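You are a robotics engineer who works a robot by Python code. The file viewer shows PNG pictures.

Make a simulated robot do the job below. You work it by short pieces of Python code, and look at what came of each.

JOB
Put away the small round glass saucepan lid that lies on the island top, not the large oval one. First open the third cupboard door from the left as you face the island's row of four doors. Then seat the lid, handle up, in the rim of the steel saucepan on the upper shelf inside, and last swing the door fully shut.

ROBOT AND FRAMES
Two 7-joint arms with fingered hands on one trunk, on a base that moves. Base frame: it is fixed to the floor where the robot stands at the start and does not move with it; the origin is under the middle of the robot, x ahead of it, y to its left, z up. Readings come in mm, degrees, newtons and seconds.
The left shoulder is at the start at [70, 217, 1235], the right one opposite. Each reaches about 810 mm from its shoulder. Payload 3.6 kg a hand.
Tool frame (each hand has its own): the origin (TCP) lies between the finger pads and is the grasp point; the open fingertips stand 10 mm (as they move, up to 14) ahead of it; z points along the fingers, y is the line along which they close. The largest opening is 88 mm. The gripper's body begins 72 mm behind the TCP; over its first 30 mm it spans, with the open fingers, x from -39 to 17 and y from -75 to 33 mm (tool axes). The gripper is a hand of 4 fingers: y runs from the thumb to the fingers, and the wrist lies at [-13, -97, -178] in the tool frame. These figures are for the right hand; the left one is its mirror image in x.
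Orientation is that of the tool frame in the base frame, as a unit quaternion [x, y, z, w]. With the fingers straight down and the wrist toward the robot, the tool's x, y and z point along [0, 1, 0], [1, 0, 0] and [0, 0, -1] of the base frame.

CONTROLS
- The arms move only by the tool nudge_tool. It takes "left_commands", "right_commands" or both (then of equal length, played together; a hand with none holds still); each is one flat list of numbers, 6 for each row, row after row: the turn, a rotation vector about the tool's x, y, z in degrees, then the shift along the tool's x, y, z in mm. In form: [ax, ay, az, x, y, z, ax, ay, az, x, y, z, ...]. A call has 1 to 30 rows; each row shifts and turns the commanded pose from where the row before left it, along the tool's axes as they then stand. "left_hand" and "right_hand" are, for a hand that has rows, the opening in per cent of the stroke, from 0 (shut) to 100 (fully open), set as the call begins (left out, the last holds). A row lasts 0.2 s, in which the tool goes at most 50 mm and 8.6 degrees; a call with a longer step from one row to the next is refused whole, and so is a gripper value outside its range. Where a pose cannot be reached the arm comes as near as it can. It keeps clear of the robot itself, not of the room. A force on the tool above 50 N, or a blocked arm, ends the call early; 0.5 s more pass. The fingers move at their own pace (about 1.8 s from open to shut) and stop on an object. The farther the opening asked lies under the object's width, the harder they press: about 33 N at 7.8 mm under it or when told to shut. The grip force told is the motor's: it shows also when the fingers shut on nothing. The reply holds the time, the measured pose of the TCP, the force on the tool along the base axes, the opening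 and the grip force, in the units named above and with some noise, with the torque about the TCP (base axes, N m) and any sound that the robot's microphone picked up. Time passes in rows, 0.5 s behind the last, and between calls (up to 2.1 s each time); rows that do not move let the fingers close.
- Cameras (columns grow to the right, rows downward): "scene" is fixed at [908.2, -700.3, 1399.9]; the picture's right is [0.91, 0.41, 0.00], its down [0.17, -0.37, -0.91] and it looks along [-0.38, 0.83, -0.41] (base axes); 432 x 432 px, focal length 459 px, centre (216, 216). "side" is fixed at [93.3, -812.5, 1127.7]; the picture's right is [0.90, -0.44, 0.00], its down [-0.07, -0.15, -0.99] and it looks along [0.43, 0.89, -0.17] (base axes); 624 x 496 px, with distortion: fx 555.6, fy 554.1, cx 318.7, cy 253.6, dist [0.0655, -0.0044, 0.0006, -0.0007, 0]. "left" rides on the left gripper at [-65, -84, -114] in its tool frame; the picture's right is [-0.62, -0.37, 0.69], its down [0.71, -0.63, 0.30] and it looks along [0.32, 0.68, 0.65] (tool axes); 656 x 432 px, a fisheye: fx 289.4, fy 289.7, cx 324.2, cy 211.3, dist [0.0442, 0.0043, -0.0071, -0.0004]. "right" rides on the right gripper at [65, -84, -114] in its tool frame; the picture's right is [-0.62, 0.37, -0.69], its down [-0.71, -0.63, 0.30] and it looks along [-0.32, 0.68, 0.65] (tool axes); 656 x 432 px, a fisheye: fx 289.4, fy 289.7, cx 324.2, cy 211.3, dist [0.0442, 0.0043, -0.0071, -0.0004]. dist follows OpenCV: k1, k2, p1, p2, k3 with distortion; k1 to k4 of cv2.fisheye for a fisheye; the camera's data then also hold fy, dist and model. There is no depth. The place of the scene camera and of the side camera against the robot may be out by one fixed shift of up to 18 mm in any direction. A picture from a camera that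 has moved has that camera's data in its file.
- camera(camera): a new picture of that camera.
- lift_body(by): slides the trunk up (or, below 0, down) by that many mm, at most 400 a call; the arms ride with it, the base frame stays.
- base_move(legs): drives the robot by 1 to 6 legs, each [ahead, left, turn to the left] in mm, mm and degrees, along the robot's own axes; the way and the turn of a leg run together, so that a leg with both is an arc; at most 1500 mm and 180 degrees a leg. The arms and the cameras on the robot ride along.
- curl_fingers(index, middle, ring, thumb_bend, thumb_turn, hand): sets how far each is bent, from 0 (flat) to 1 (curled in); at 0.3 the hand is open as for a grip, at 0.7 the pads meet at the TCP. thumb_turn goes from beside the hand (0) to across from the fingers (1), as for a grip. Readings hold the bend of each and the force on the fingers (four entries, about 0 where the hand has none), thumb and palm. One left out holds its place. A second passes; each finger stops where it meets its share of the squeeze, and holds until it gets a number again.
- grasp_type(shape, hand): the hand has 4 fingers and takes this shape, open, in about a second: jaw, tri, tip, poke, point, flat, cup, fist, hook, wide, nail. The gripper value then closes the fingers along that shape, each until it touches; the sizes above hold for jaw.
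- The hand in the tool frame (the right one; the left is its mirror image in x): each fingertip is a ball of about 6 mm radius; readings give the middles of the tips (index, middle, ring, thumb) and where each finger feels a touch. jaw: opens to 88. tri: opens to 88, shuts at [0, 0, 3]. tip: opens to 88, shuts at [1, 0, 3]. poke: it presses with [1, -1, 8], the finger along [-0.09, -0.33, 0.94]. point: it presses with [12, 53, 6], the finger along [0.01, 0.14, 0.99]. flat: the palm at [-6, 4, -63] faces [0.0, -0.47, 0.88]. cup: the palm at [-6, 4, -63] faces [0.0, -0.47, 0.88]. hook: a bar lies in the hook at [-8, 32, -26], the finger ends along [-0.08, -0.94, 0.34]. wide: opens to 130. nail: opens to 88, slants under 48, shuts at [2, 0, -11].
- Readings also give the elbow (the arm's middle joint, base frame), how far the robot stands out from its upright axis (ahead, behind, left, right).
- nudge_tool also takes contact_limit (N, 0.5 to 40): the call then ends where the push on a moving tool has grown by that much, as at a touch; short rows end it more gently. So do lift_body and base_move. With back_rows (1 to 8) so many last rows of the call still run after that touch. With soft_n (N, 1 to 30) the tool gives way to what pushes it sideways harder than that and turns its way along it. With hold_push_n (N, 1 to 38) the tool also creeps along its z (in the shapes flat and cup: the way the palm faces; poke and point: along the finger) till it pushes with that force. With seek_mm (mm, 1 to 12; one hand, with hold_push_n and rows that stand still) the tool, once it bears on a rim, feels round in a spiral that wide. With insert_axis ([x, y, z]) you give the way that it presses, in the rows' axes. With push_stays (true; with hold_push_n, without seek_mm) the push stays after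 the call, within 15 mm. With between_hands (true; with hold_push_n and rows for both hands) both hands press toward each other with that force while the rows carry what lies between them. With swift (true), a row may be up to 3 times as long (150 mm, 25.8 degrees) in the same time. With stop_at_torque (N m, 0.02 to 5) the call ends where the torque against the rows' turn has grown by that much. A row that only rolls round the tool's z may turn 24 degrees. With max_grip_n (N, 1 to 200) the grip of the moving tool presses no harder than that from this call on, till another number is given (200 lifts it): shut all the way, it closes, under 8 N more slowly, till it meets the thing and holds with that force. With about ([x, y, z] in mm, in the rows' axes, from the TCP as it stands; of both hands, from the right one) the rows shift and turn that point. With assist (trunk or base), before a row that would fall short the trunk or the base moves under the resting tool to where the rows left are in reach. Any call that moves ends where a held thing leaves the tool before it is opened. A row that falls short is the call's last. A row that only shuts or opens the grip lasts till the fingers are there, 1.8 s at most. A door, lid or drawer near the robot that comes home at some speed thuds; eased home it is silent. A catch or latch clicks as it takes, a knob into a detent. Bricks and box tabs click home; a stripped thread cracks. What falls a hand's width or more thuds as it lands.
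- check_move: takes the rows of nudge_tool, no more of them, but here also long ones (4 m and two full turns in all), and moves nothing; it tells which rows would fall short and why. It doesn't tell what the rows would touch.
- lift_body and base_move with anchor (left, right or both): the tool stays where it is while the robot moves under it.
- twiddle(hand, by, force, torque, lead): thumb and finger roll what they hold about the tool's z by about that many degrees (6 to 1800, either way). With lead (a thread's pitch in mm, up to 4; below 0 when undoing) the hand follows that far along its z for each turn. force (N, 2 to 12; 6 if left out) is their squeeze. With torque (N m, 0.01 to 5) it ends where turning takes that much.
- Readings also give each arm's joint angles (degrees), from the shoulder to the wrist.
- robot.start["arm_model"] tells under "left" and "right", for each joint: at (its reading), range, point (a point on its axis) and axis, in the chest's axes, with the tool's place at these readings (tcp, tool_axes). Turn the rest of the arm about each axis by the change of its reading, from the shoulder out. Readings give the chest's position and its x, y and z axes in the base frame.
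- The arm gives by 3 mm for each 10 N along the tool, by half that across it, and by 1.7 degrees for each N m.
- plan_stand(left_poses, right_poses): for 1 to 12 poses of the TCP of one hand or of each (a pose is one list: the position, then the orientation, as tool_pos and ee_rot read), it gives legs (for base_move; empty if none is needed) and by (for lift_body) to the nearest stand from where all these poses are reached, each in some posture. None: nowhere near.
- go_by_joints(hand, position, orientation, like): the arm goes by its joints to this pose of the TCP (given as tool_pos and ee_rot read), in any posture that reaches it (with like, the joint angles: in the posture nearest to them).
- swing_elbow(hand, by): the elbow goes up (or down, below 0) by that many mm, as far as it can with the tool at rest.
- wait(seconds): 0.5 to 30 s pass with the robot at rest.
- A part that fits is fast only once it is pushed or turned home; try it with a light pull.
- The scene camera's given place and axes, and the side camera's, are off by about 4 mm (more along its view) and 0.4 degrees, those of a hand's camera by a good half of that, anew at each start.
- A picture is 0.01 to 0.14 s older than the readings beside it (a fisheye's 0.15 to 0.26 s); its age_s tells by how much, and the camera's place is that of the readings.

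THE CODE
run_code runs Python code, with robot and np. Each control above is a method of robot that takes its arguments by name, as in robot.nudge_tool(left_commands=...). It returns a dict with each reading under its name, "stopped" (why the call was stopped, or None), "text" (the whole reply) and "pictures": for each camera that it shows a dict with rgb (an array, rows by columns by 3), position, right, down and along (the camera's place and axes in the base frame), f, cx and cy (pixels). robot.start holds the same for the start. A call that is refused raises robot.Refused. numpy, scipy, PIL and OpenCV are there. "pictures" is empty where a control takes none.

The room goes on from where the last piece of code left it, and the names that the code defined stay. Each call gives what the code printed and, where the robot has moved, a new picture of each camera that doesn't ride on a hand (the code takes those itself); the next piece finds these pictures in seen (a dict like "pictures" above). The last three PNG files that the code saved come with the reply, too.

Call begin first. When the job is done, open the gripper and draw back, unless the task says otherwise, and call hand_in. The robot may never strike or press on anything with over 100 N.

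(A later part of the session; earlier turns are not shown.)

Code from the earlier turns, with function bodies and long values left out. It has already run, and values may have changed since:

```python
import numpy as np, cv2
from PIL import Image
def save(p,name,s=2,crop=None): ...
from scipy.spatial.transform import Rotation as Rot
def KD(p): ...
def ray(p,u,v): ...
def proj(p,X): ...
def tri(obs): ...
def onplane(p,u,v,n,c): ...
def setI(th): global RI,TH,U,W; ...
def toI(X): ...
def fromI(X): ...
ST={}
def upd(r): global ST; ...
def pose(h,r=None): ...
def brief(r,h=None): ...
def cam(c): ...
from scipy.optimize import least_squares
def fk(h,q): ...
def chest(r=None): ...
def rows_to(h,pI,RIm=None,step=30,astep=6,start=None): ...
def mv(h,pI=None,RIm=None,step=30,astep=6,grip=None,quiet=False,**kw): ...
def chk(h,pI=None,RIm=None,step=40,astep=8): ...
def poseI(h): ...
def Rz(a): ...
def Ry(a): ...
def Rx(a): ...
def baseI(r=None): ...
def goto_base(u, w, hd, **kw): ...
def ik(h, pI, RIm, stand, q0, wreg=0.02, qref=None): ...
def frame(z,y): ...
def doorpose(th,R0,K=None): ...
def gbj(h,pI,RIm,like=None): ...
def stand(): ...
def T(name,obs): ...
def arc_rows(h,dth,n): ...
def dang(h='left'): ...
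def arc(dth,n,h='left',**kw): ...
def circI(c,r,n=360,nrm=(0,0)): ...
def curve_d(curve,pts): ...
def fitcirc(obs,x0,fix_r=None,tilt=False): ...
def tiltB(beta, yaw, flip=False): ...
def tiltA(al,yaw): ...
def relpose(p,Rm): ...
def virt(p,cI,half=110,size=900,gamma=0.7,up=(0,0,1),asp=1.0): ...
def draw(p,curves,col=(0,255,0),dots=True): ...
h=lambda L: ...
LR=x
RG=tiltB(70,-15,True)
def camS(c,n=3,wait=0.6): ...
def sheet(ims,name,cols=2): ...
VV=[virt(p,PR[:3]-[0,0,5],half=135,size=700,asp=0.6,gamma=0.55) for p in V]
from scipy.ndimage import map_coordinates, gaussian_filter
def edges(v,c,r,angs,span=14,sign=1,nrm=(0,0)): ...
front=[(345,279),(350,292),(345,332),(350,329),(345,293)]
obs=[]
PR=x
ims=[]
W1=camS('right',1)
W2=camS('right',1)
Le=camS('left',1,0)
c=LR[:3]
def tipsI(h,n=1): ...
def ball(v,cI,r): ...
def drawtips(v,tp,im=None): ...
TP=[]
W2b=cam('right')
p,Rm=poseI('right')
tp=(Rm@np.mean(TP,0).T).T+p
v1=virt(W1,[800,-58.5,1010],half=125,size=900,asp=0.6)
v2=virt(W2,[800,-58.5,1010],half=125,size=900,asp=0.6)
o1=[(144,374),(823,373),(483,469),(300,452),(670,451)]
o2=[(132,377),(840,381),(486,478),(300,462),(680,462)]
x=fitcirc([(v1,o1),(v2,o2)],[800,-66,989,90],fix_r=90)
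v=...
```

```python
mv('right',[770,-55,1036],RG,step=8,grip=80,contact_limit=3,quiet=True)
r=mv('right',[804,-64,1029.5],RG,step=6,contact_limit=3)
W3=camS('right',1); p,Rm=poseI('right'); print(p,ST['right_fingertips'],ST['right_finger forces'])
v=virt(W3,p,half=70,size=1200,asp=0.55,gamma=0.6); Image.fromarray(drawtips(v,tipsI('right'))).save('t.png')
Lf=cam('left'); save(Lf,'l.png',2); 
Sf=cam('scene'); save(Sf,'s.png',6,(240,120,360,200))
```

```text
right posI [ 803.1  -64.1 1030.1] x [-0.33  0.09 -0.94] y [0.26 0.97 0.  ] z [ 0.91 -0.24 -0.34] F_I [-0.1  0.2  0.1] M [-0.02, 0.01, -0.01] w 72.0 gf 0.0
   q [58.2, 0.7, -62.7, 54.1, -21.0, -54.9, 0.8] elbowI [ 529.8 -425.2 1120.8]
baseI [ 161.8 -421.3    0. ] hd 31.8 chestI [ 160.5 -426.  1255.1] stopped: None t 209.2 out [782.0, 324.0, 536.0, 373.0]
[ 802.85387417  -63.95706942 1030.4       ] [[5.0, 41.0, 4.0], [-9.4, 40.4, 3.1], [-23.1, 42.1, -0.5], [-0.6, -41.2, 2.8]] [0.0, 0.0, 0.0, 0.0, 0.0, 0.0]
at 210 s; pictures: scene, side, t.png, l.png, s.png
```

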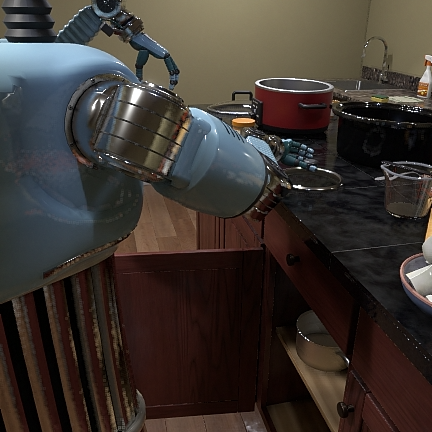

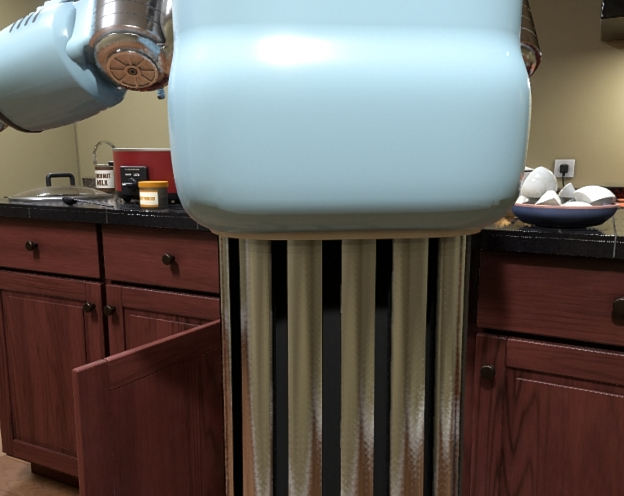

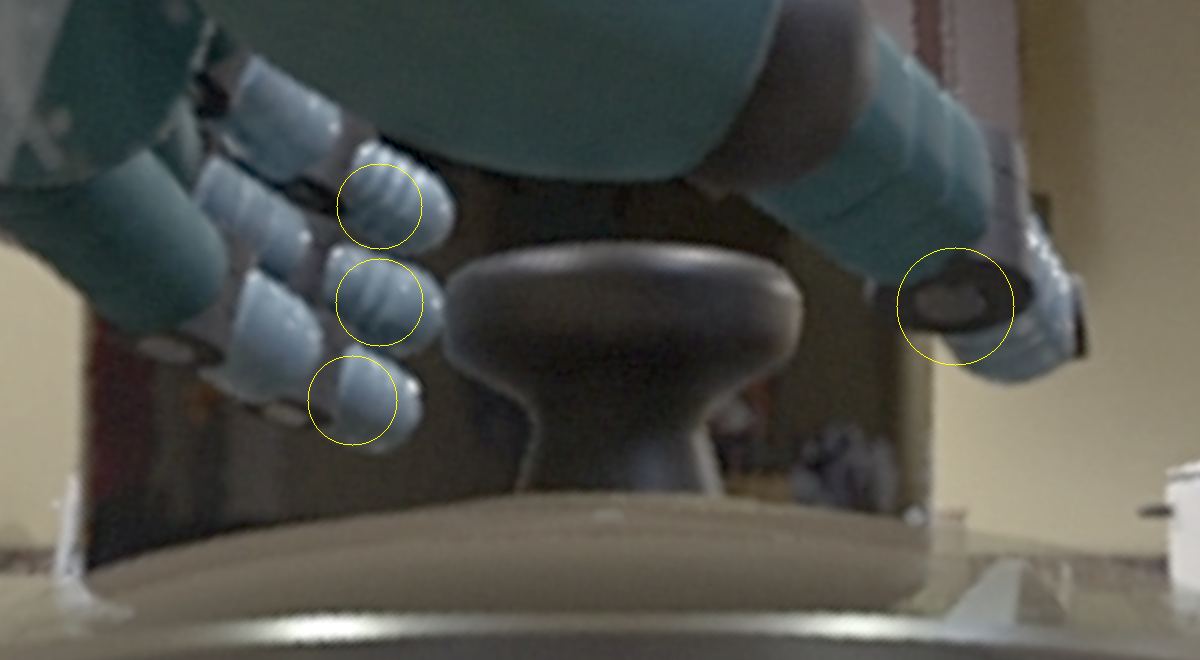

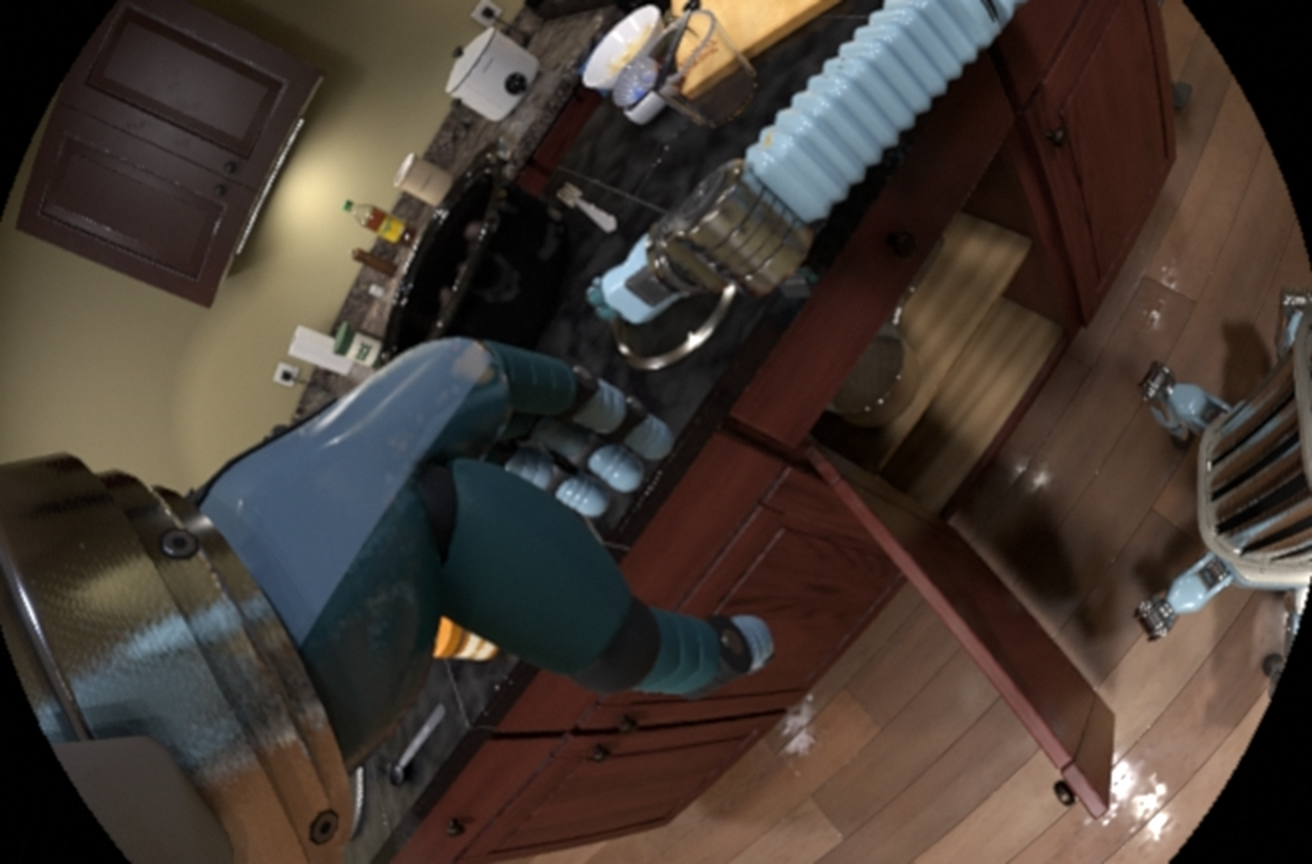

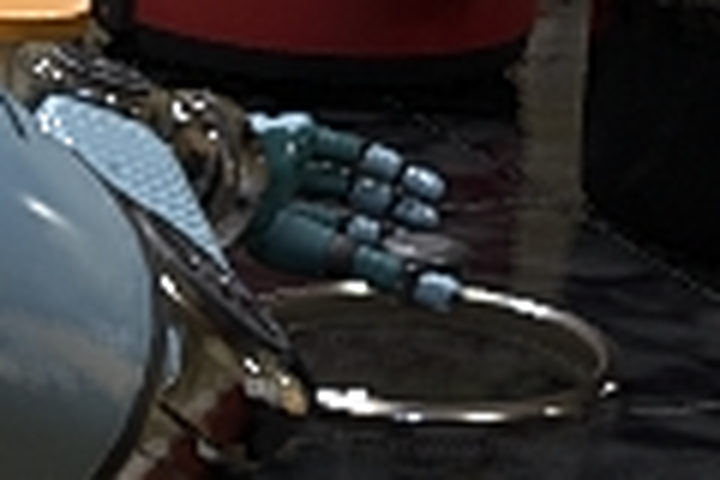

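```python
mv('right',[804,-64,1031],RG,step=6,quiet=True)
r=upd(robot.nudge_tool(right_commands=[0]*6*10,right_hand=0,max_grip_n=18)); brief(r,'right')
for k in ['right_fingertips','right_touch','right_finger forces','right_mean force']: print(k,r.get(k))
W4=camS('right',1); p,Rm=poseI('right')
v=virt(W4,p-[0,0,15],half=120,size=1200,asp=0.55,gamma=0.6); Image.fromarray(v['rgb']).save('t.png')
```

```text
right posI [ 804.2  -63.7 1030.9] x [-0.33  0.09 -0.94] y [ 0.26  0.97 -0.  ] z [ 0.91 -0.25 -0.34] F_I [1.  0.1 0.2] M [-0.04, -0.01, 0.04] w 28.1 gf 12.7
   q [58.4, 0.5, -62.6, 53.7, -20.8, -55.2, 0.4] elbowI [ 526.6 -427.5 1123.9]
baseI [ 161.8 -421.3    0. ] hd 31.8 chestI [ 160.8 -425.7 1255.1] stopped: None t 215.2 out [772.0, 324.0, 536.0, 373.0]
right_fingertips [[6.4, 21.1, 3.8], [-9.5, 23.4, 3.6], [-23.0, 16.1, 0.7], [-0.3, -21.1, 3.1]]
right_touch [[2.9, 20.1, 0.9], [-6.8, 20.0, 2.6], None, [0.1, -16.9, 1.4]]
right_finger forces [6.9, 4.0, 0.0, 0.1, 11.0, 0.0]
right_mean force [-0.01, -0.06, -0.01]
at 216 s; pictures: scene, side, t.png
```

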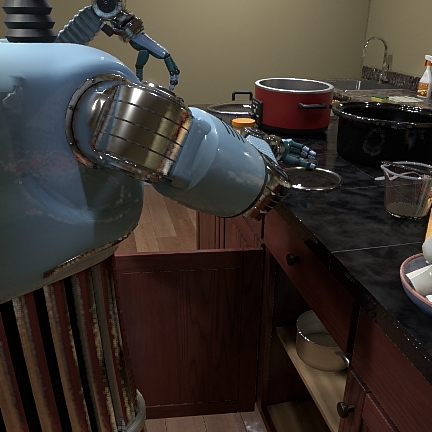

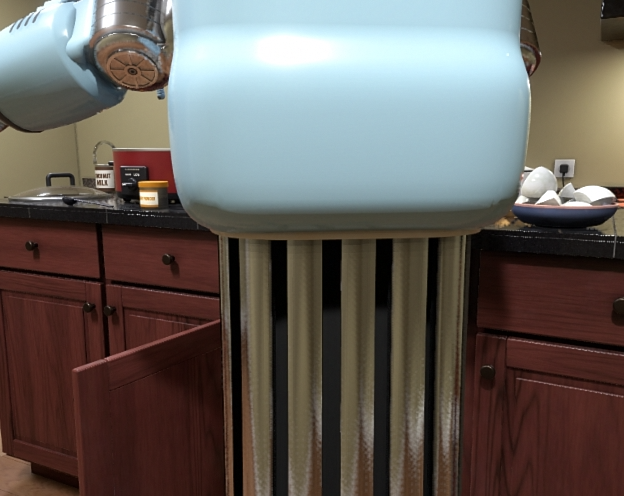

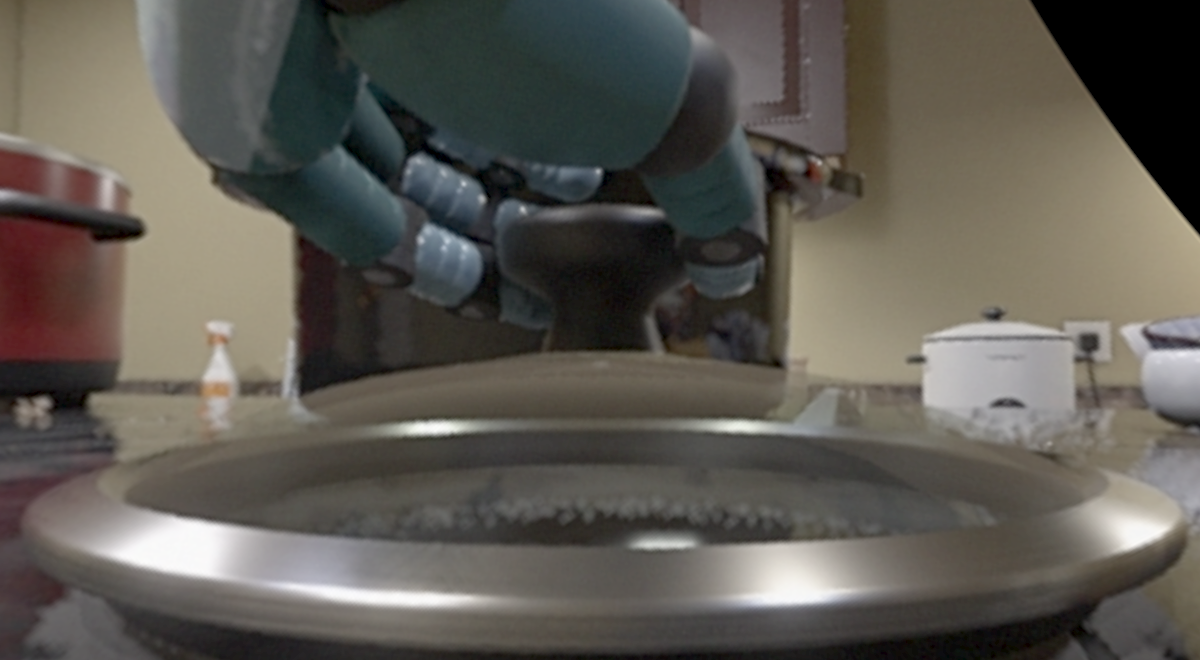

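```python
def fing(r=None):
    r=r or ST
    for k in ['right_fingertips','right_touch','right_finger forces','right_grip_force','right_mean force','right_moment']: print('  ',k,r.get(k))
fing(); PG,RGm=poseI('right')
r=mv('right',[804,-64,1056],RG,step=4)
W5=camS('right',1,1.5); fing(); p,Rm=poseI('right')
def toolview(W_,name=None,half=130):
    # fixed view in the tool frame, as for the nominal orientation RG
    q=dict(W_); 
    A=np.array([[-0.62,0.37,-0.69],[-0.71,-0.63,0.30],[-0.32,0.68,0.65]]); u_,_,vt=np.linalg.svd(A); A=u_@vt
    Rb=RI@RG; q['position']=Rb@np.array([65,-84,-114.]); q['right'],q['down'],q['along']=(Rb@A.T).T
    return virt(q,[0,0,-28],half=half,size=1200,asp=0.5,gamma=0.6)
a,b=toolview(W4),toolview(W5); sheet([a['rgb'],b['rgb']],'t.png',1)
```

```text
right_fingertips [[6.4, 21.1, 3.8], [-9.5, 23.4, 3.6], [-23.0, 16.1, 0.7], [-0.3, -21.1, 3.1]]
   right_touch [[3.3, 20.4, 0.6], [-6.6, 20.7, 3.2], None, [-0.1, -17.2, 2.3]]
   right_finger forces [7.1, 4.3, 0.0, 0.0, 11.0, 0.1]
   right_grip_force 12.7
   right_mean force [0.46, 0.01, 0.03]
   right_moment [0.03, 0.0, 0.01]
right posI [ 805.   -64.9 1057.3] x [-0.33  0.09 -0.94] y [0.26 0.97 0.  ] z [ 0.91 -0.24 -0.34] F_I [ 0.2  0.1 -3.1] M [-0.01, -0.03, 0.0] w 27.3 gf 18.2
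   q [59.4, 1.8, -61.3, 57.8, -19.2, -57.6, -2.5] elbowI [ 535.2 -428.2 1125.9]
baseI [ 161.8 -421.3    0. ] hd 31.8 chestI [ 160.9 -425.9 1255.1] stopped: None t 217.7 out [771.0, 324.0, 536.0, 373.0]
   right_fingertips [[6.0, 21.1, 3.5], [-9.0, 21.3, 3.3], [-23.0, 16.1, 0.7], [0.8, -20.1, 2.3]]
   right_touch [[3.8, 18.8, 1.3], [-7.0, 20.6, 3.5], None, [-0.4, -15.8, 2.1]]
   right_finger forces [10.2, 7.6, 0.0, 0.0, 16.3, 0.0]
   right_grip_force 17.9
   right_mean force [0.18, 0.05, -3.03]
   right_moment [-0.01, -0.02, -0.03]
at 219 s; pictures: scene, side, t.png
```

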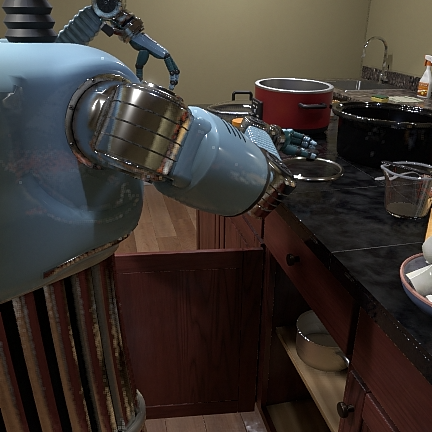

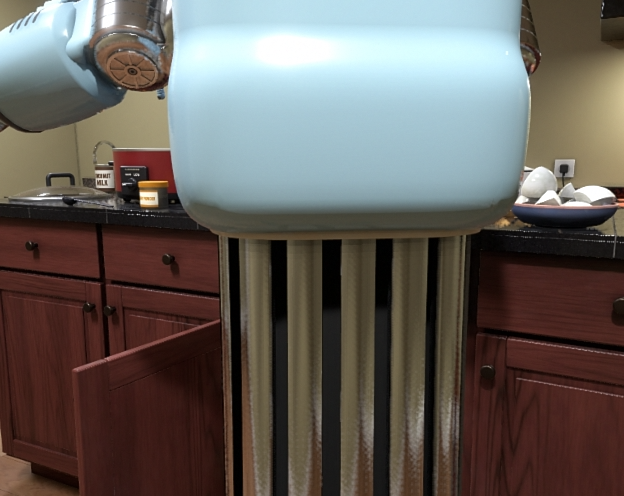

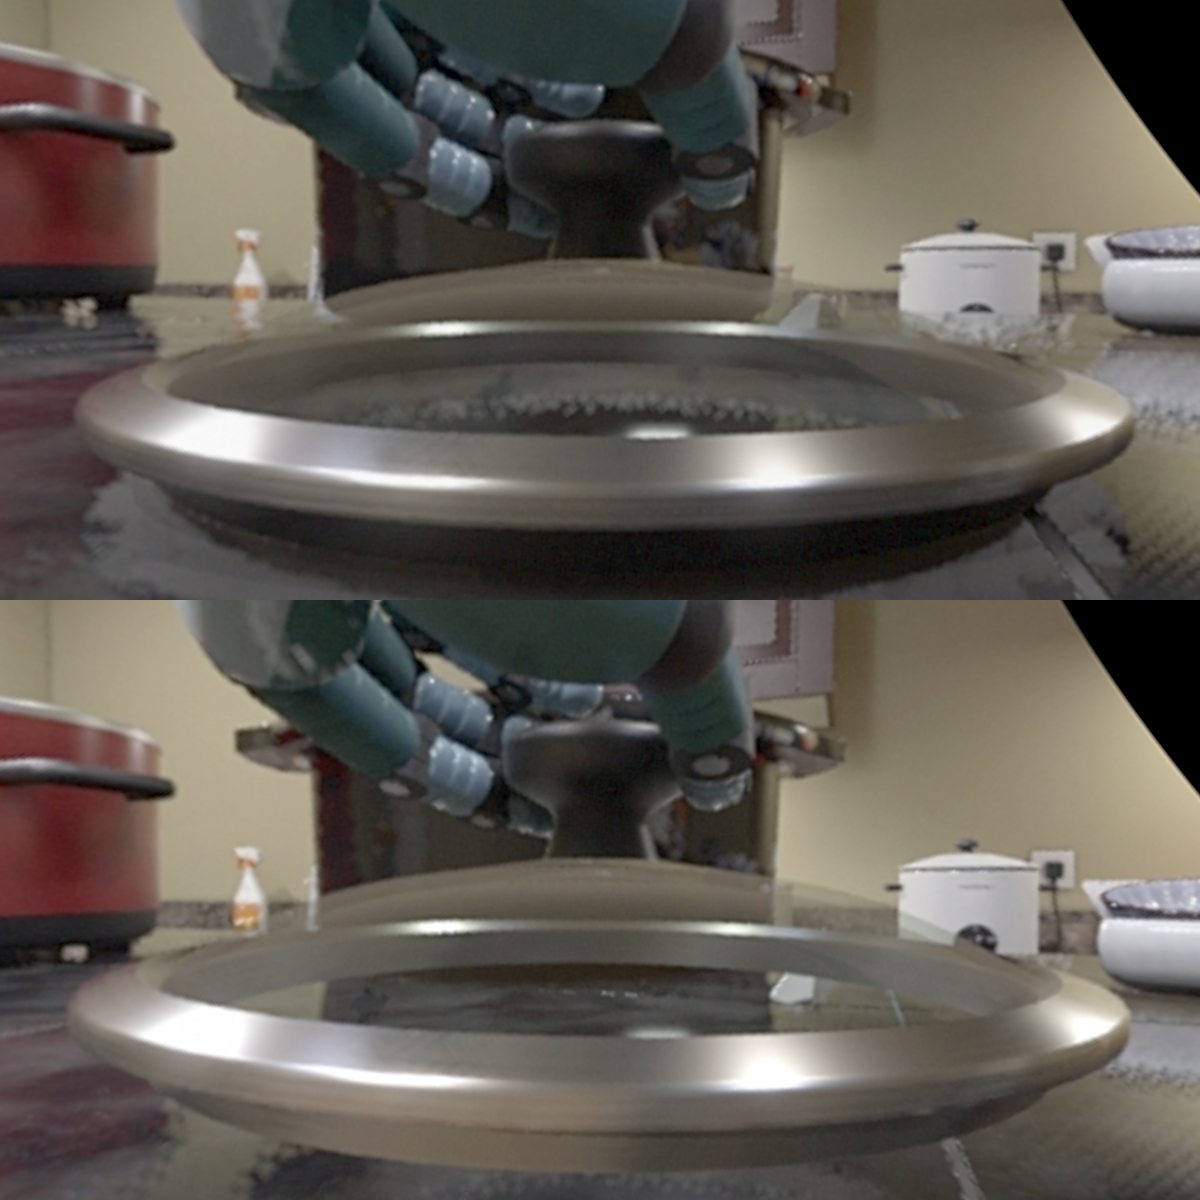

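```python
mv('right',[780,-75,1075],RG,step=10,quiet=True)
r=mv('right',[545,-165,1075],RG,step=14); W6=camS('right',1); fing()
if not r['stopped']:
    r=upd(robot.lift_body(by=-350)); brief(r)
    r=mv('right',[600,-150,625],RG,step=12)
W7=camS('right',1); fing()
a,b=toolview(W6),toolview(W7); sheet([a['rgb'],b['rgb']],'t.png',1)
Lg=cam('left'); save(Lg,'l.png',1.5)
```

```text
right posI [ 544.8 -164.3 1076.2] x [-0.33  0.09 -0.94] y [ 0.26  0.97 -0.  ] z [ 0.91 -0.24 -0.34] F_I [ 0.4 -0.  -2.6] M [0.03, 0.0, 0.01] w 27.1 gf 18.2
   q [41.7, 9.9, -74.7, 114.9, -31.1, -102.8, -6.0] elbowI [ 508.  -489.4 1051.2]
baseI [ 161.8 -421.3    0. ] hd 31.8 chestI [ 161.5 -425.4 1256.3] stopped: None t 224.7 out [506.0, 324.0, 537.0, 373.0]
   right_fingertips [[5.6, 19.3, 3.4], [-9.4, 22.9, 3.0], [-23.0, 16.1, 0.7], [-0.8, -20.4, 3.2]]
   right_touch [[2.8, 19.0, 1.1], [-5.8, 20.5, 2.9], None, [0.3, -16.7, 2.2]]
   right_finger forces [12.2, 10.1, 0.0, 0.0, 15.6, 0.0]
   right_grip_force 17.9
   right_mean force [0.13, 0.13, -2.75]
   right_moment [0.0, 0.0, 0.0]
left posI [421.   -2.4 879. ] x [ 0.17  0.98 -0.  ] y [ 0.98 -0.17 -0.01] z [-0.01 -0.   -1.  ] F_I [-0.4 -0.2 -0.5] M [0.01, -0.01, 0.0] w 56.0 gf 0.0
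   q [53.0, 62.3, -18.3, 119.5, 90.1, -94.0, 4.7] elbowI [ 85.   67.7 848.4]
right posI [ 545.5 -163.9  726.8] x [-0.33  0.09 -0.94] y [ 0.26  0.97 -0.  ] z [ 0.91 -0.24 -0.34] F_I [ 0.   0.  -3.8] M [-0.02, -0.02, -0.01] w 27.8 gf 18.5
   q [42.3, 10.0, -74.8, 114.9, -30.6, -103.0, -5.8] elbowI [ 508.2 -489.   704.8]
baseI [ 161.8 -421.3    0. ] hd 31.8 chestI [ 160.5 -425.1  906.2] stopped: None t 230.2 out [506.0, 324.0, 537.0, 373.0]
right posI [ 600.7 -149.7  623.8] x [-0.33  0.09 -0.94] y [0.26 0.97 0.  ] z [ 0.91 -0.24 -0.34] F_I [ 0.  -0.4 -2.4] M [-0.01, -0.04, 0.01] w 27.6 gf 17.9
   q [38.1, 13.8, -76.5, 99.1, -33.6, -86.4, 6.6] elbowI [ 505.2 -514.9  693.4]
baseI [ 161.8 -421.3    0. ] hd 31.8 chestI [ 160.4 -425.1  906.2] stopped: None t 232.6 out [553.0, 324.0, 537.0, 373.0]
   right_fingertips [[5.6, 19.3, 3.4], [-9.4, 22.9, 3.0], [-23.0, 16.1, 0.7], [0.7, -21.3, 2.1]]
   right_touch [[2.6, 19.6, 1.8], [-5.7, 20.3, 3.2], None, [0.0, -16.3, 1.5]]
   right_finger forces [12.2, 10.3, 0.0, 0.0, 15.9, 0.0]
   right_grip_force 18.2
   right_mean force [-0.17, 0.12, -2.61]
   right_moment [0.01, 0.03, -0.04]
at 233 s; pictures: scene, side, t.png, l.png
```

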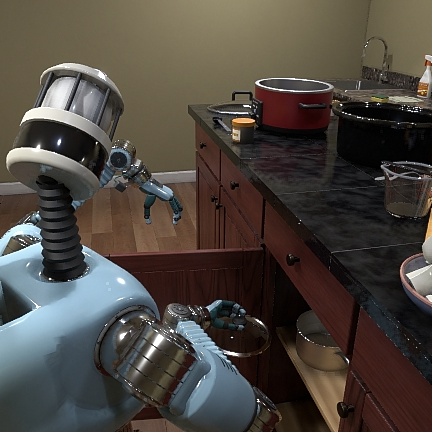

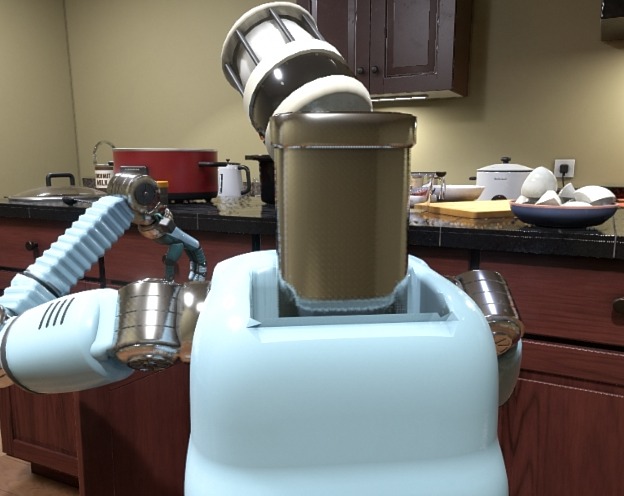

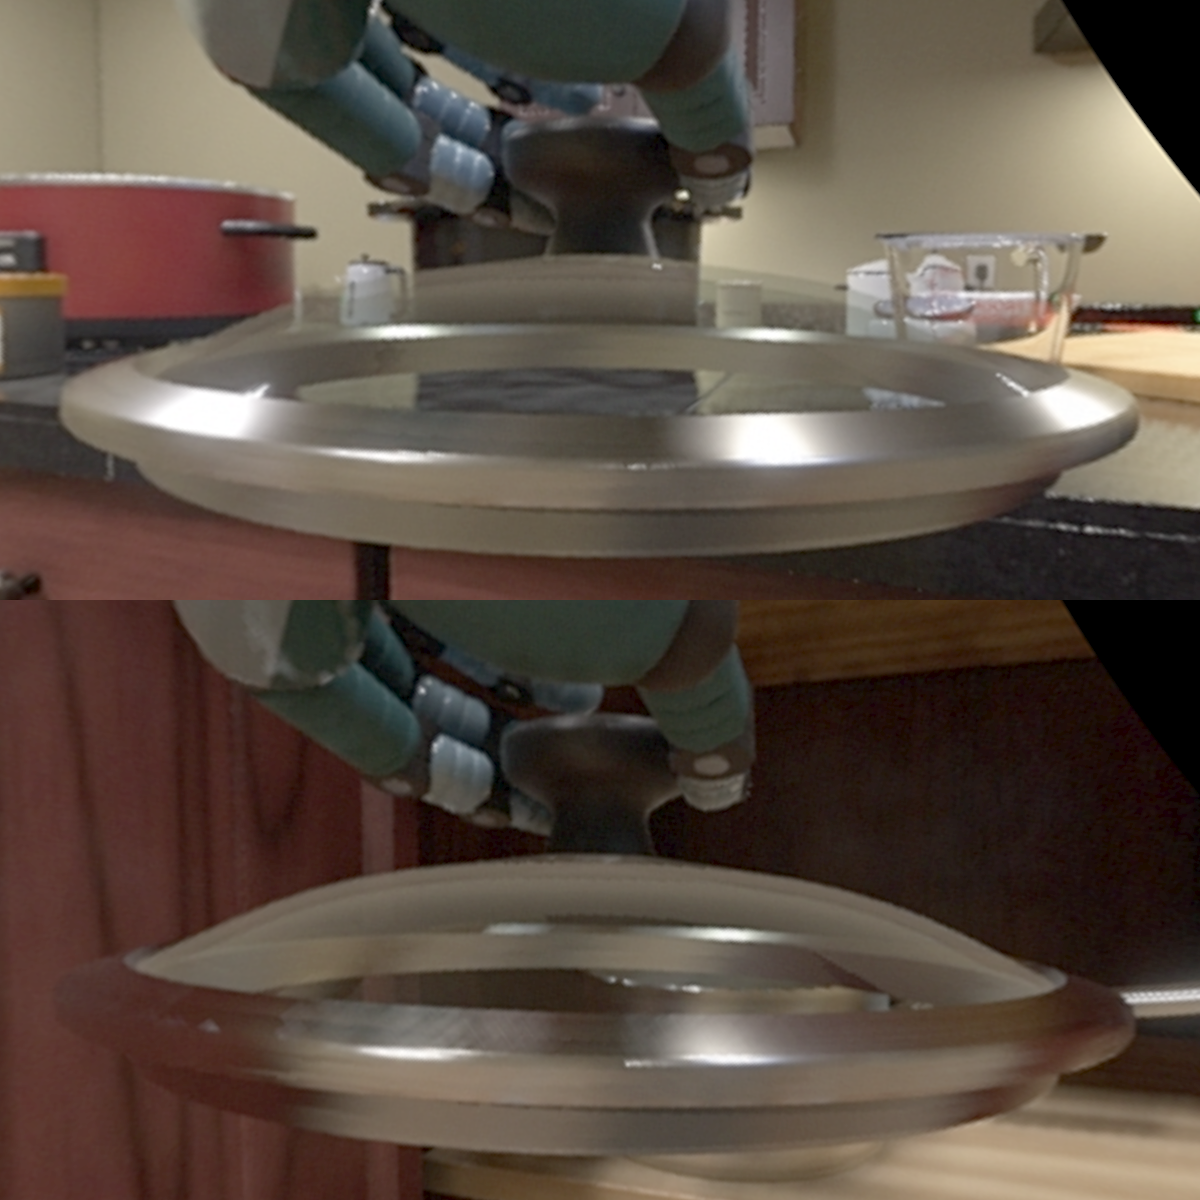

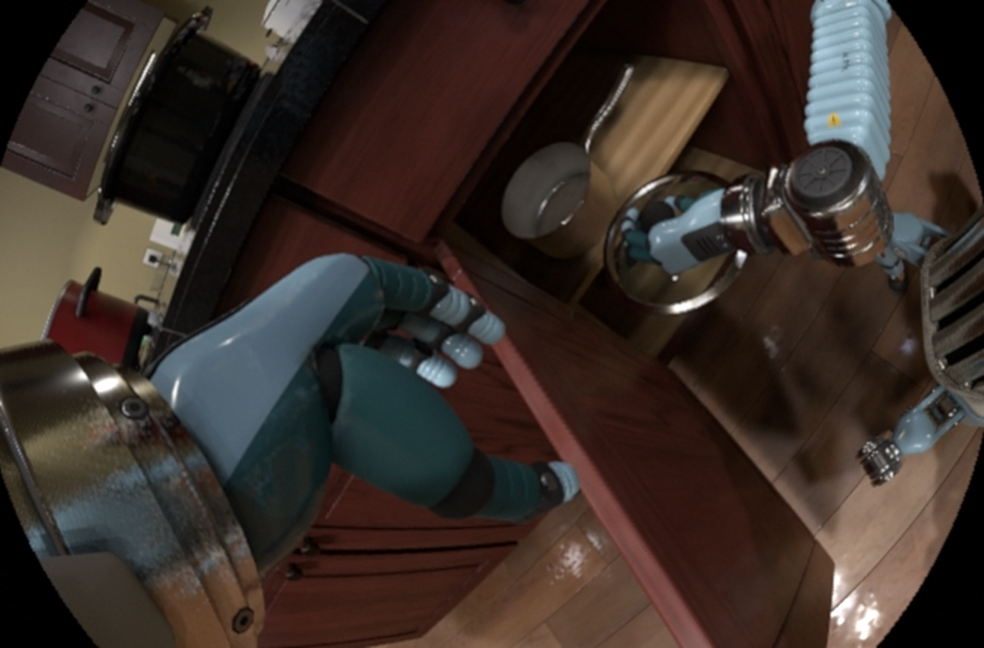

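```python
def sil(v,c,r,nrm=(0,0)):
    q=proj(v,fromI(circI(c,r,720,nrm))); return q[q[:,0].argmin()],q[q[:,0].argmax()],q[:,1].max(),q[:,1].min()
# radius from the three settled views on the counter (side extremes only)
v4w=virt(W4,PG-[0,0,15],half=120,size=1200,asp=0.55)
def f(x):
    o=[]
    for v,l,r_,s in [(v1,(144,374),(823,373),1),(v2,(132,377),(840,381),1),(v4w,(23,522),(1189,523),.6)]:
        a,b,_,_=sil(v,x[:3],x[3]); o+=list(s*(a-l)*[1,.3])+list(s*(b-r_)*[1,.3])
    return o
s=least_squares(f,[801,-67,988,90],diff_step=1e-4); print(s.x.round(1),np.round(s.fun,1))
t4,t7=toolview(W4),toolview(W7)
# model from level lid
def g4(x):
    c=np.array([x[0],x[1],x[2]]); a,b,_,_=sil(t4,c,90); _,_,fb,_=sil(t4,c+[0,0,x[3]],90); a2,b2,fi,fa=sil(t4,c+[0,0,x[4]],x[5])
    return [a[0]-75,b[0]-1136,.3*(a[1]-412),.3*(b[1]-415),fb-528,fi-437,.5*(fa-325),.5*(a2[0]-143),.5*(b2[0]-1070)]
m=least_squares(g4,[-3,-3,-43,-2,5,81],diff_step=1e-3); print('level lid',m.x.round(1),np.round(m.fun,1)); LM=m.x
def fitlid(t,l,r_,fb_,fi_,fa_):
    def g(x):
        nr=x[3:5]/100; n=Rot.from_rotvec([nr[0],nr[1],0]).apply([0,0,1]); c=x[:3]
        a,b,_,_=sil(t,c,90,nr); _,_,fb,_=sil(t,c+n*LM[3],90,nr); a2,b2,fi,fa=sil(t,c+n*LM[4],LM[5],nr)
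        return [a[0]-l[0],b[0]-r_[0],.5*(a[1]-l[1]),.5*(b[1]-r_[1]),fb-fb_,fi-fi_,fa-fa_]
    m=least_squares(g,[-3,-3,-43,.5,.5],diff_step=1e-2); print('lid',m.x[:3].round(1),'tilt deg',np.degrees(m.x[3:5]/100).round(1),np.round(m.fun,1)); return m.x
l4=fitlid(t4,(75,412),(1136,415),528,437,325)
l7=fitlid(t7,(55,393),(1135,420),508,412,326)
```

```text
[799.3 -66.7 989.4  88.9] [ 0.3 -1.2 -3.3  0.8 -1.5  0.1  0.1  1.   1.1 -0.6  2.4 -0.6]
level lid [ -3.8  -2.  -41.2  -2.7   3.3  82.1] [ 0.3  0.3  0.3 -0.3  0.   0.3 -1.9 -0.5 -0.7]
lid [ -3.8  -2.  -41.8] tilt deg [-0.   0.4] [-0.1  0.1  0.7  0.7 -0.5  0.2 -0.4]
lid [ -5.9  -1.2 -40.9] tilt deg [0.8 1.9] [-0.4  0.4 -0.8 -1.7 -3.2  4.6 -0. ]
at 233 s; pictures: none, as the robot has not moved
```

```python
RP=Rot.from_rotvec([-0.8,-1.5,0],degrees=True).as_matrix()@RG
mv('right',[660,-142,617],RP,step=12,quiet=True)
r=mv('right',[876.7,-136.2,615],RP,step=8,contact_limit=3)
W8=camS('right',1,1.0); fing(); p,Rm=poseI('right'); print(p)
t8=toolview(W8)
v=virt(W8,[871.3,-138.4,565],half=135,size=1300,asp=0.55,gamma=0.55)
sheet([v['rgb'],draw(v,[circI(PR[:3],PR[3],120)])],'t.png',1)
Image.fromarray(t8['rgb']).save('t2.png')
Lh=cam('left'); save(virt(Lh,[871,-138,565],half=200),'l.png',1)
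```

```text
right posI [ 877.4 -136.4  614.4] x [-0.31  0.07 -0.95] y [ 0.26  0.97 -0.01] z [ 0.92 -0.25 -0.31] F_I [ 0.9  0.6 -2.8] M [-0.02, -0.05, 0.01] w 27.8 gf 18.2
   q [56.4, 9.8, -67.5, 48.1, -24.9, -42.5, 11.2] elbowI [ 547.2 -463.8  761. ]
baseI [ 161.8 -421.3    0. ] hd 31.8 chestI [ 160.8 -426.8  906.6] stopped: None t 243.9 out [794.0, 324.0, 537.0, 373.0]
   right_fingertips [[5.2, 19.0, 3.6], [-9.9, 21.3, 2.5], [-23.0, 16.1, 0.7], [0.6, -20.3, 2.1]]
   right_touch [[3.0, 19.4, 1.1], [-6.4, 19.3, 2.7], None, [-0.2, -15.9, 1.9]]
   right_finger forces [10.4, 8.6, 0.0, 0.0, 15.6, 0.0]
   right_grip_force 18.0
   right_mean force [0.22, -0.2, -2.82]
   right_moment [-0.01, -0.05, -0.05]
[ 877.18218153 -136.67476138  614.3       ]
at 245 s; pictures: scene, side, t.png, t2.png, l.png
```

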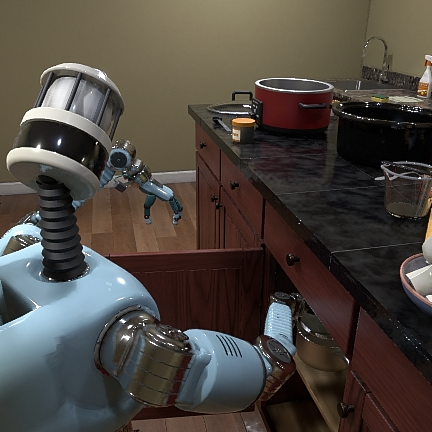

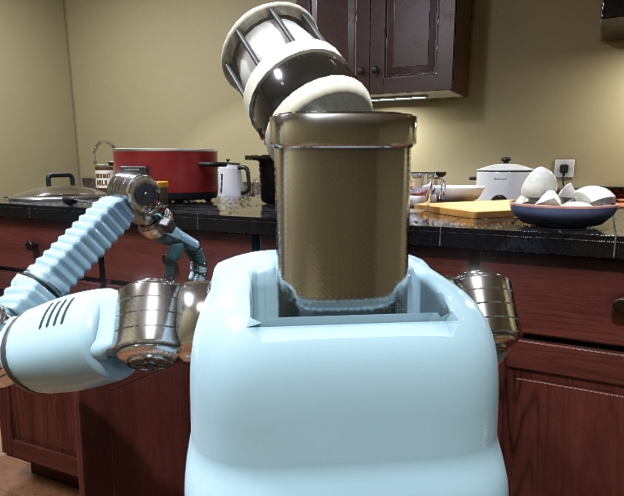

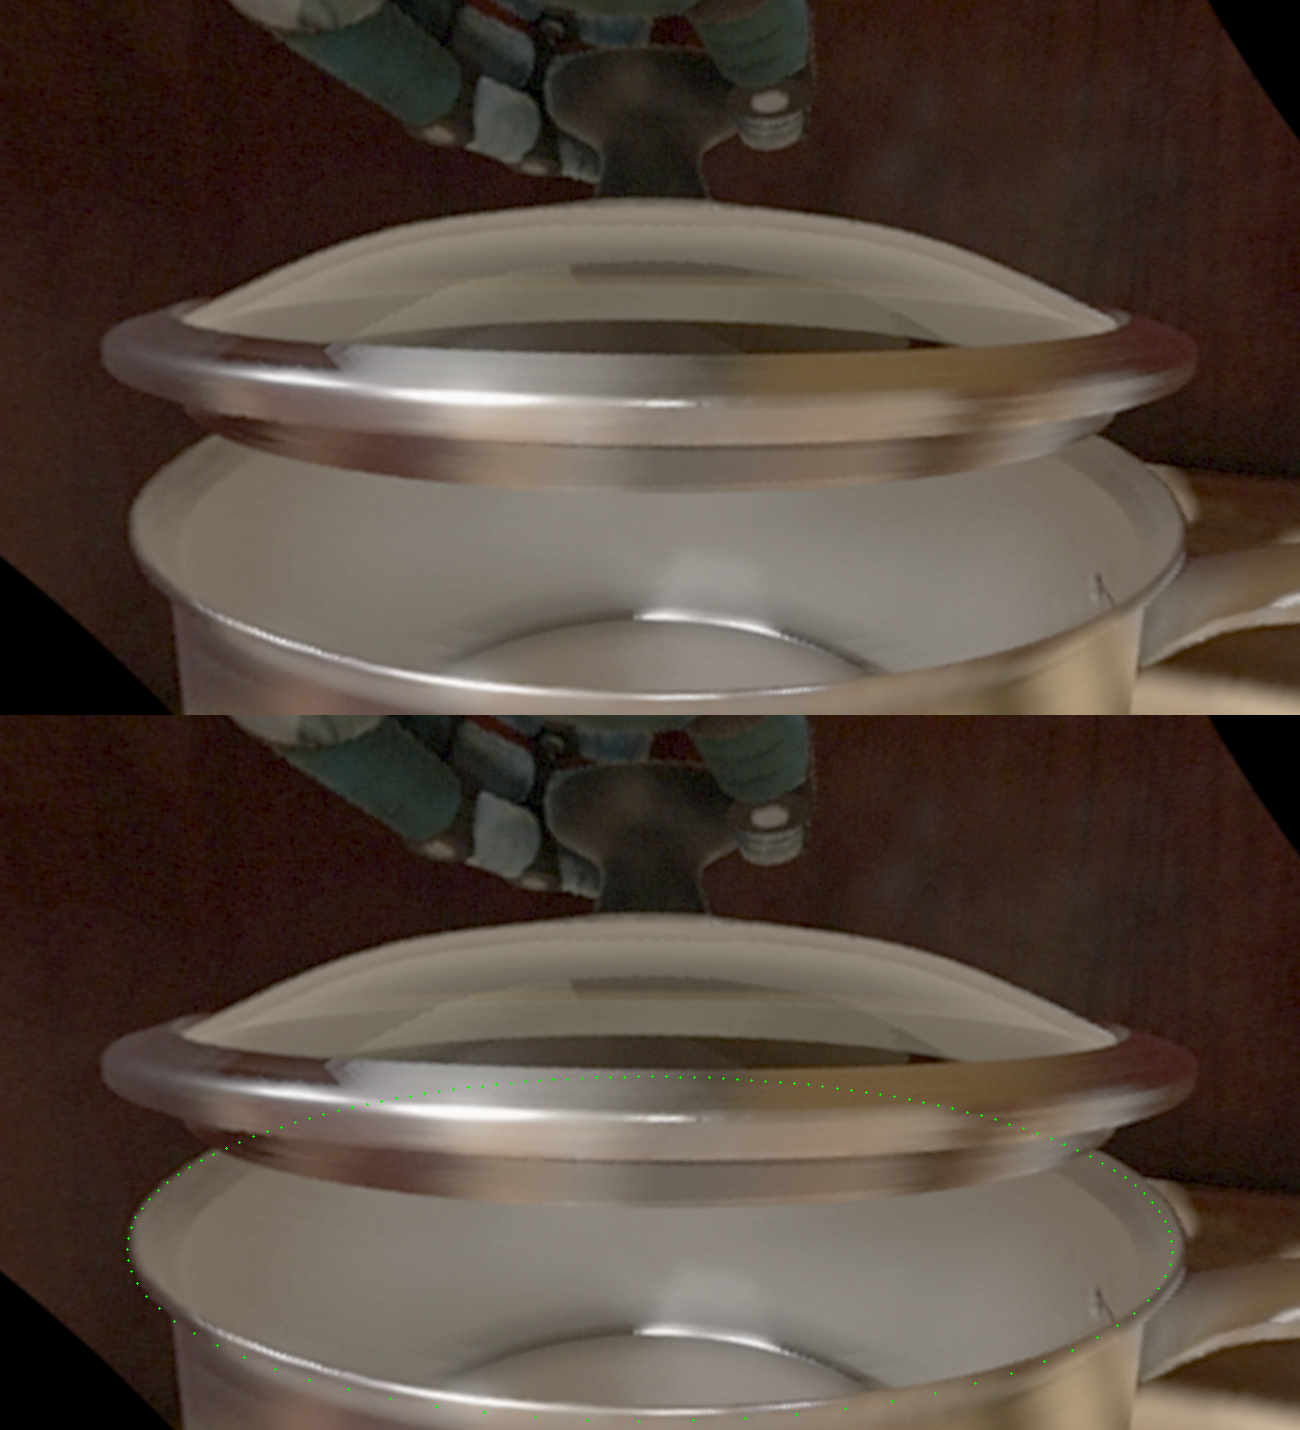

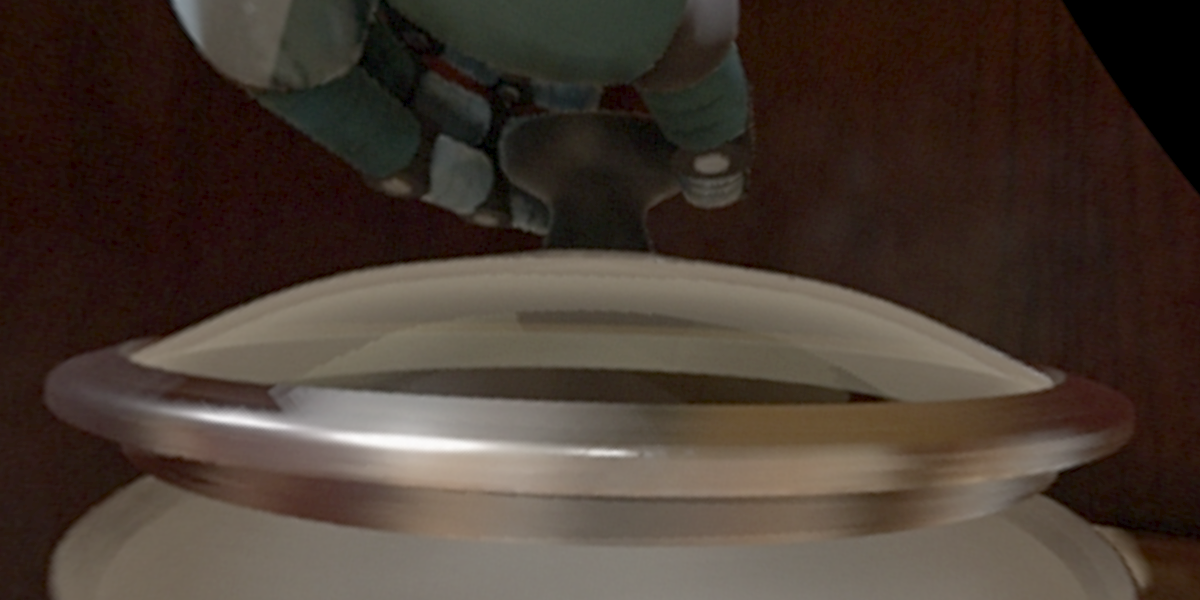

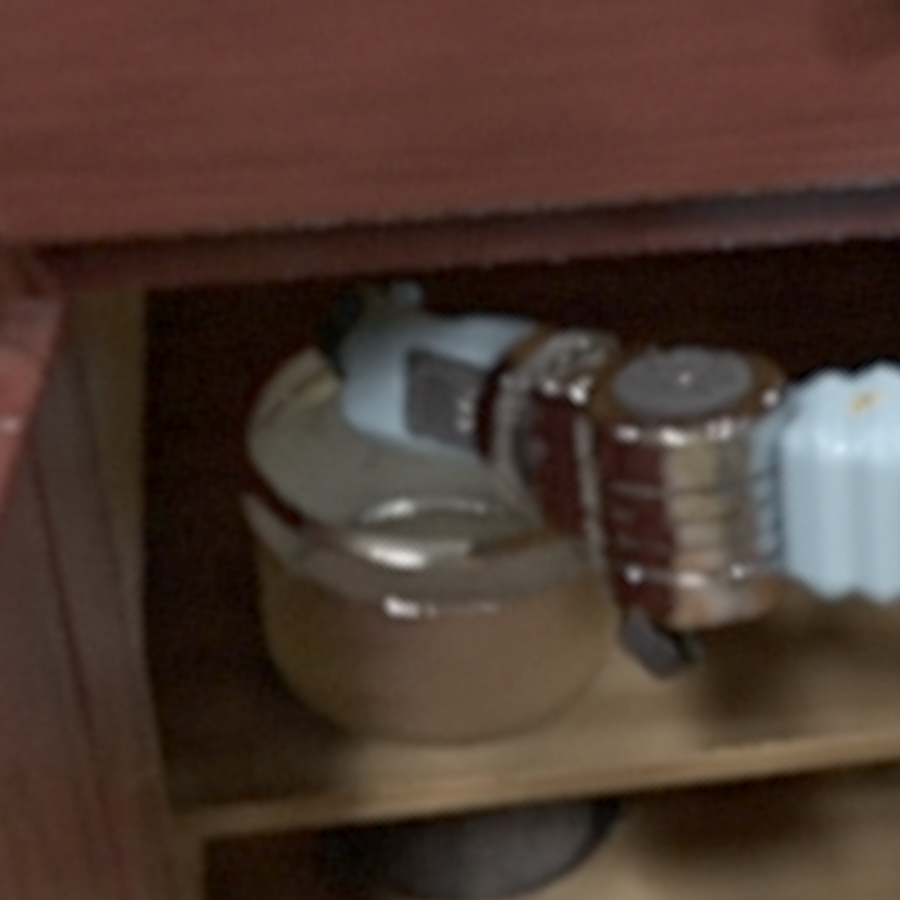

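```python
l8=fitlid(t8,(45,388),(1136,418),497,403,324)
def fitlid2(t,c0,l,r_,fb_,fi_,fa_,R_=89.5):
    def g(x):
        nr=x[3:5]/100; n=Rot.from_rotvec([nr[0],nr[1],0]).apply([0,0,1]); c=c0+x[:3]
        a,b,_,_=sil(t,c,R_,nr); _,_,fb,_=sil(t,c+n*LM[3],R_,nr); a2,b2,fi,fa=sil(t,c+n*LM[4],LM[5],nr)
        return [a[0]-l[0],b[0]-r_[0],.5*(a[1]-l[1]),.5*(b[1]-r_[1]),fb-fb_,fi-fi_,fa-fa_]
    m=least_squares(g,[1,1,1,.5,.5],diff_step=1e-2); print('lid',(c0+m.x[:3]).round(1),'tilt deg',np.degrees(m.x[3:5]/100).round(1),np.round(m.fun,1)); return c0+m.x[:3],np.degrees(m.x[3:5]/100)
lc,lt=fitlid2(v,np.array([870,-138,573.]),(101,348),(1198,352),447,354,276)
E=edges(v,PR[:3],90.1,list(range(85,141,8)),span=16)
pn=fitcirc([(v,[(130,522),(1186,535),(650,698),(300,651),(400,679),(1000,660),(830,691),(1150,598),(160,480),(1160,480),(200,445)])],PR,fix_r=90.1)
print('offset pan-lid',pn[:3]-lc)
```

```text
lid [ -6.9  -1.  -40.2] tilt deg [0.9 2.2] [-0.3  0.3 -1.9 -2.9 -2.3  4.1  0.6]
lid [ 870.1 -138.8  574.9] tilt deg [0.  0.5] [-0.4  0.4 -0.5 -0.6 -3.1  3.9 -0.2]
circle [ 871.5 -139.8  549.6   90.1] rms px 2.32
offset pan-lid [  1.31175175  -1.04594246 -25.33196679]
at 245 s; pictures: none, as the robot has not moved
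```

```python
mv('right',[878.4,-137.6,605],RP,step=3,contact_limit=2,quiet=True)
r=mv('right',[878.4,-137.6,586],RP,step=1.0,contact_limit=2.5)
W9=camS('right',1,1.0); fing(); p,Rm=poseI('right'); print(p)
v=virt(W9,[871.3,-138.4,552],half=135,size=1300,asp=0.55,gamma=0.55)
save(v,'t.png',1)
Li=cam('left'); save(virt(Li,[871,-138,565],half=200),'l.png',1)
```

```text
right posI [ 878.1 -135.7  596.8] x [-0.3   0.08 -0.95] y [ 0.26  0.97 -0.  ] z [ 0.92 -0.24 -0.32] F_I [-1.1 -0.6 -2.1] M [0.02, 0.01, 0.02] w 27.9 gf 18.5
   q [55.8, 7.9, -68.0, 43.5, -28.7, -40.3, 15.6] elbowI [ 542.8 -455.9  760.2]
baseI [ 161.8 -421.3    0. ] hd 31.8 chestI [ 160.6 -426.8  906.6] stopped: stopped in row 10 (right hand): the force on the tool changed by as much as was asked; the commanded pose now lies on the row's line, as far along as the tool got t 248.6 out [795.0, 324.0, 537.0, 373.0]
   right_fingertips [[5.2, 19.0, 3.6], [-9.9, 21.3, 2.5], [-23.0, 16.1, 0.7], [0.6, -20.3, 2.1]]
   right_touch [[2.9, 18.3, 1.1], [-6.3, 20.7, 2.4], None, [-0.6, -15.9, 2.0]]
   right_finger forces [10.0, 8.5, 0.0, 0.1, 16.0, 0.0]
   right_grip_force 18.2
   right_mean force [-0.33, -0.43, -2.47]
   right_moment [0.03, -0.02, 0.02]
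[ 878.06637191 -135.71653     596.9       ]
at 250 s; pictures: scene, side, t.png, l.png
```

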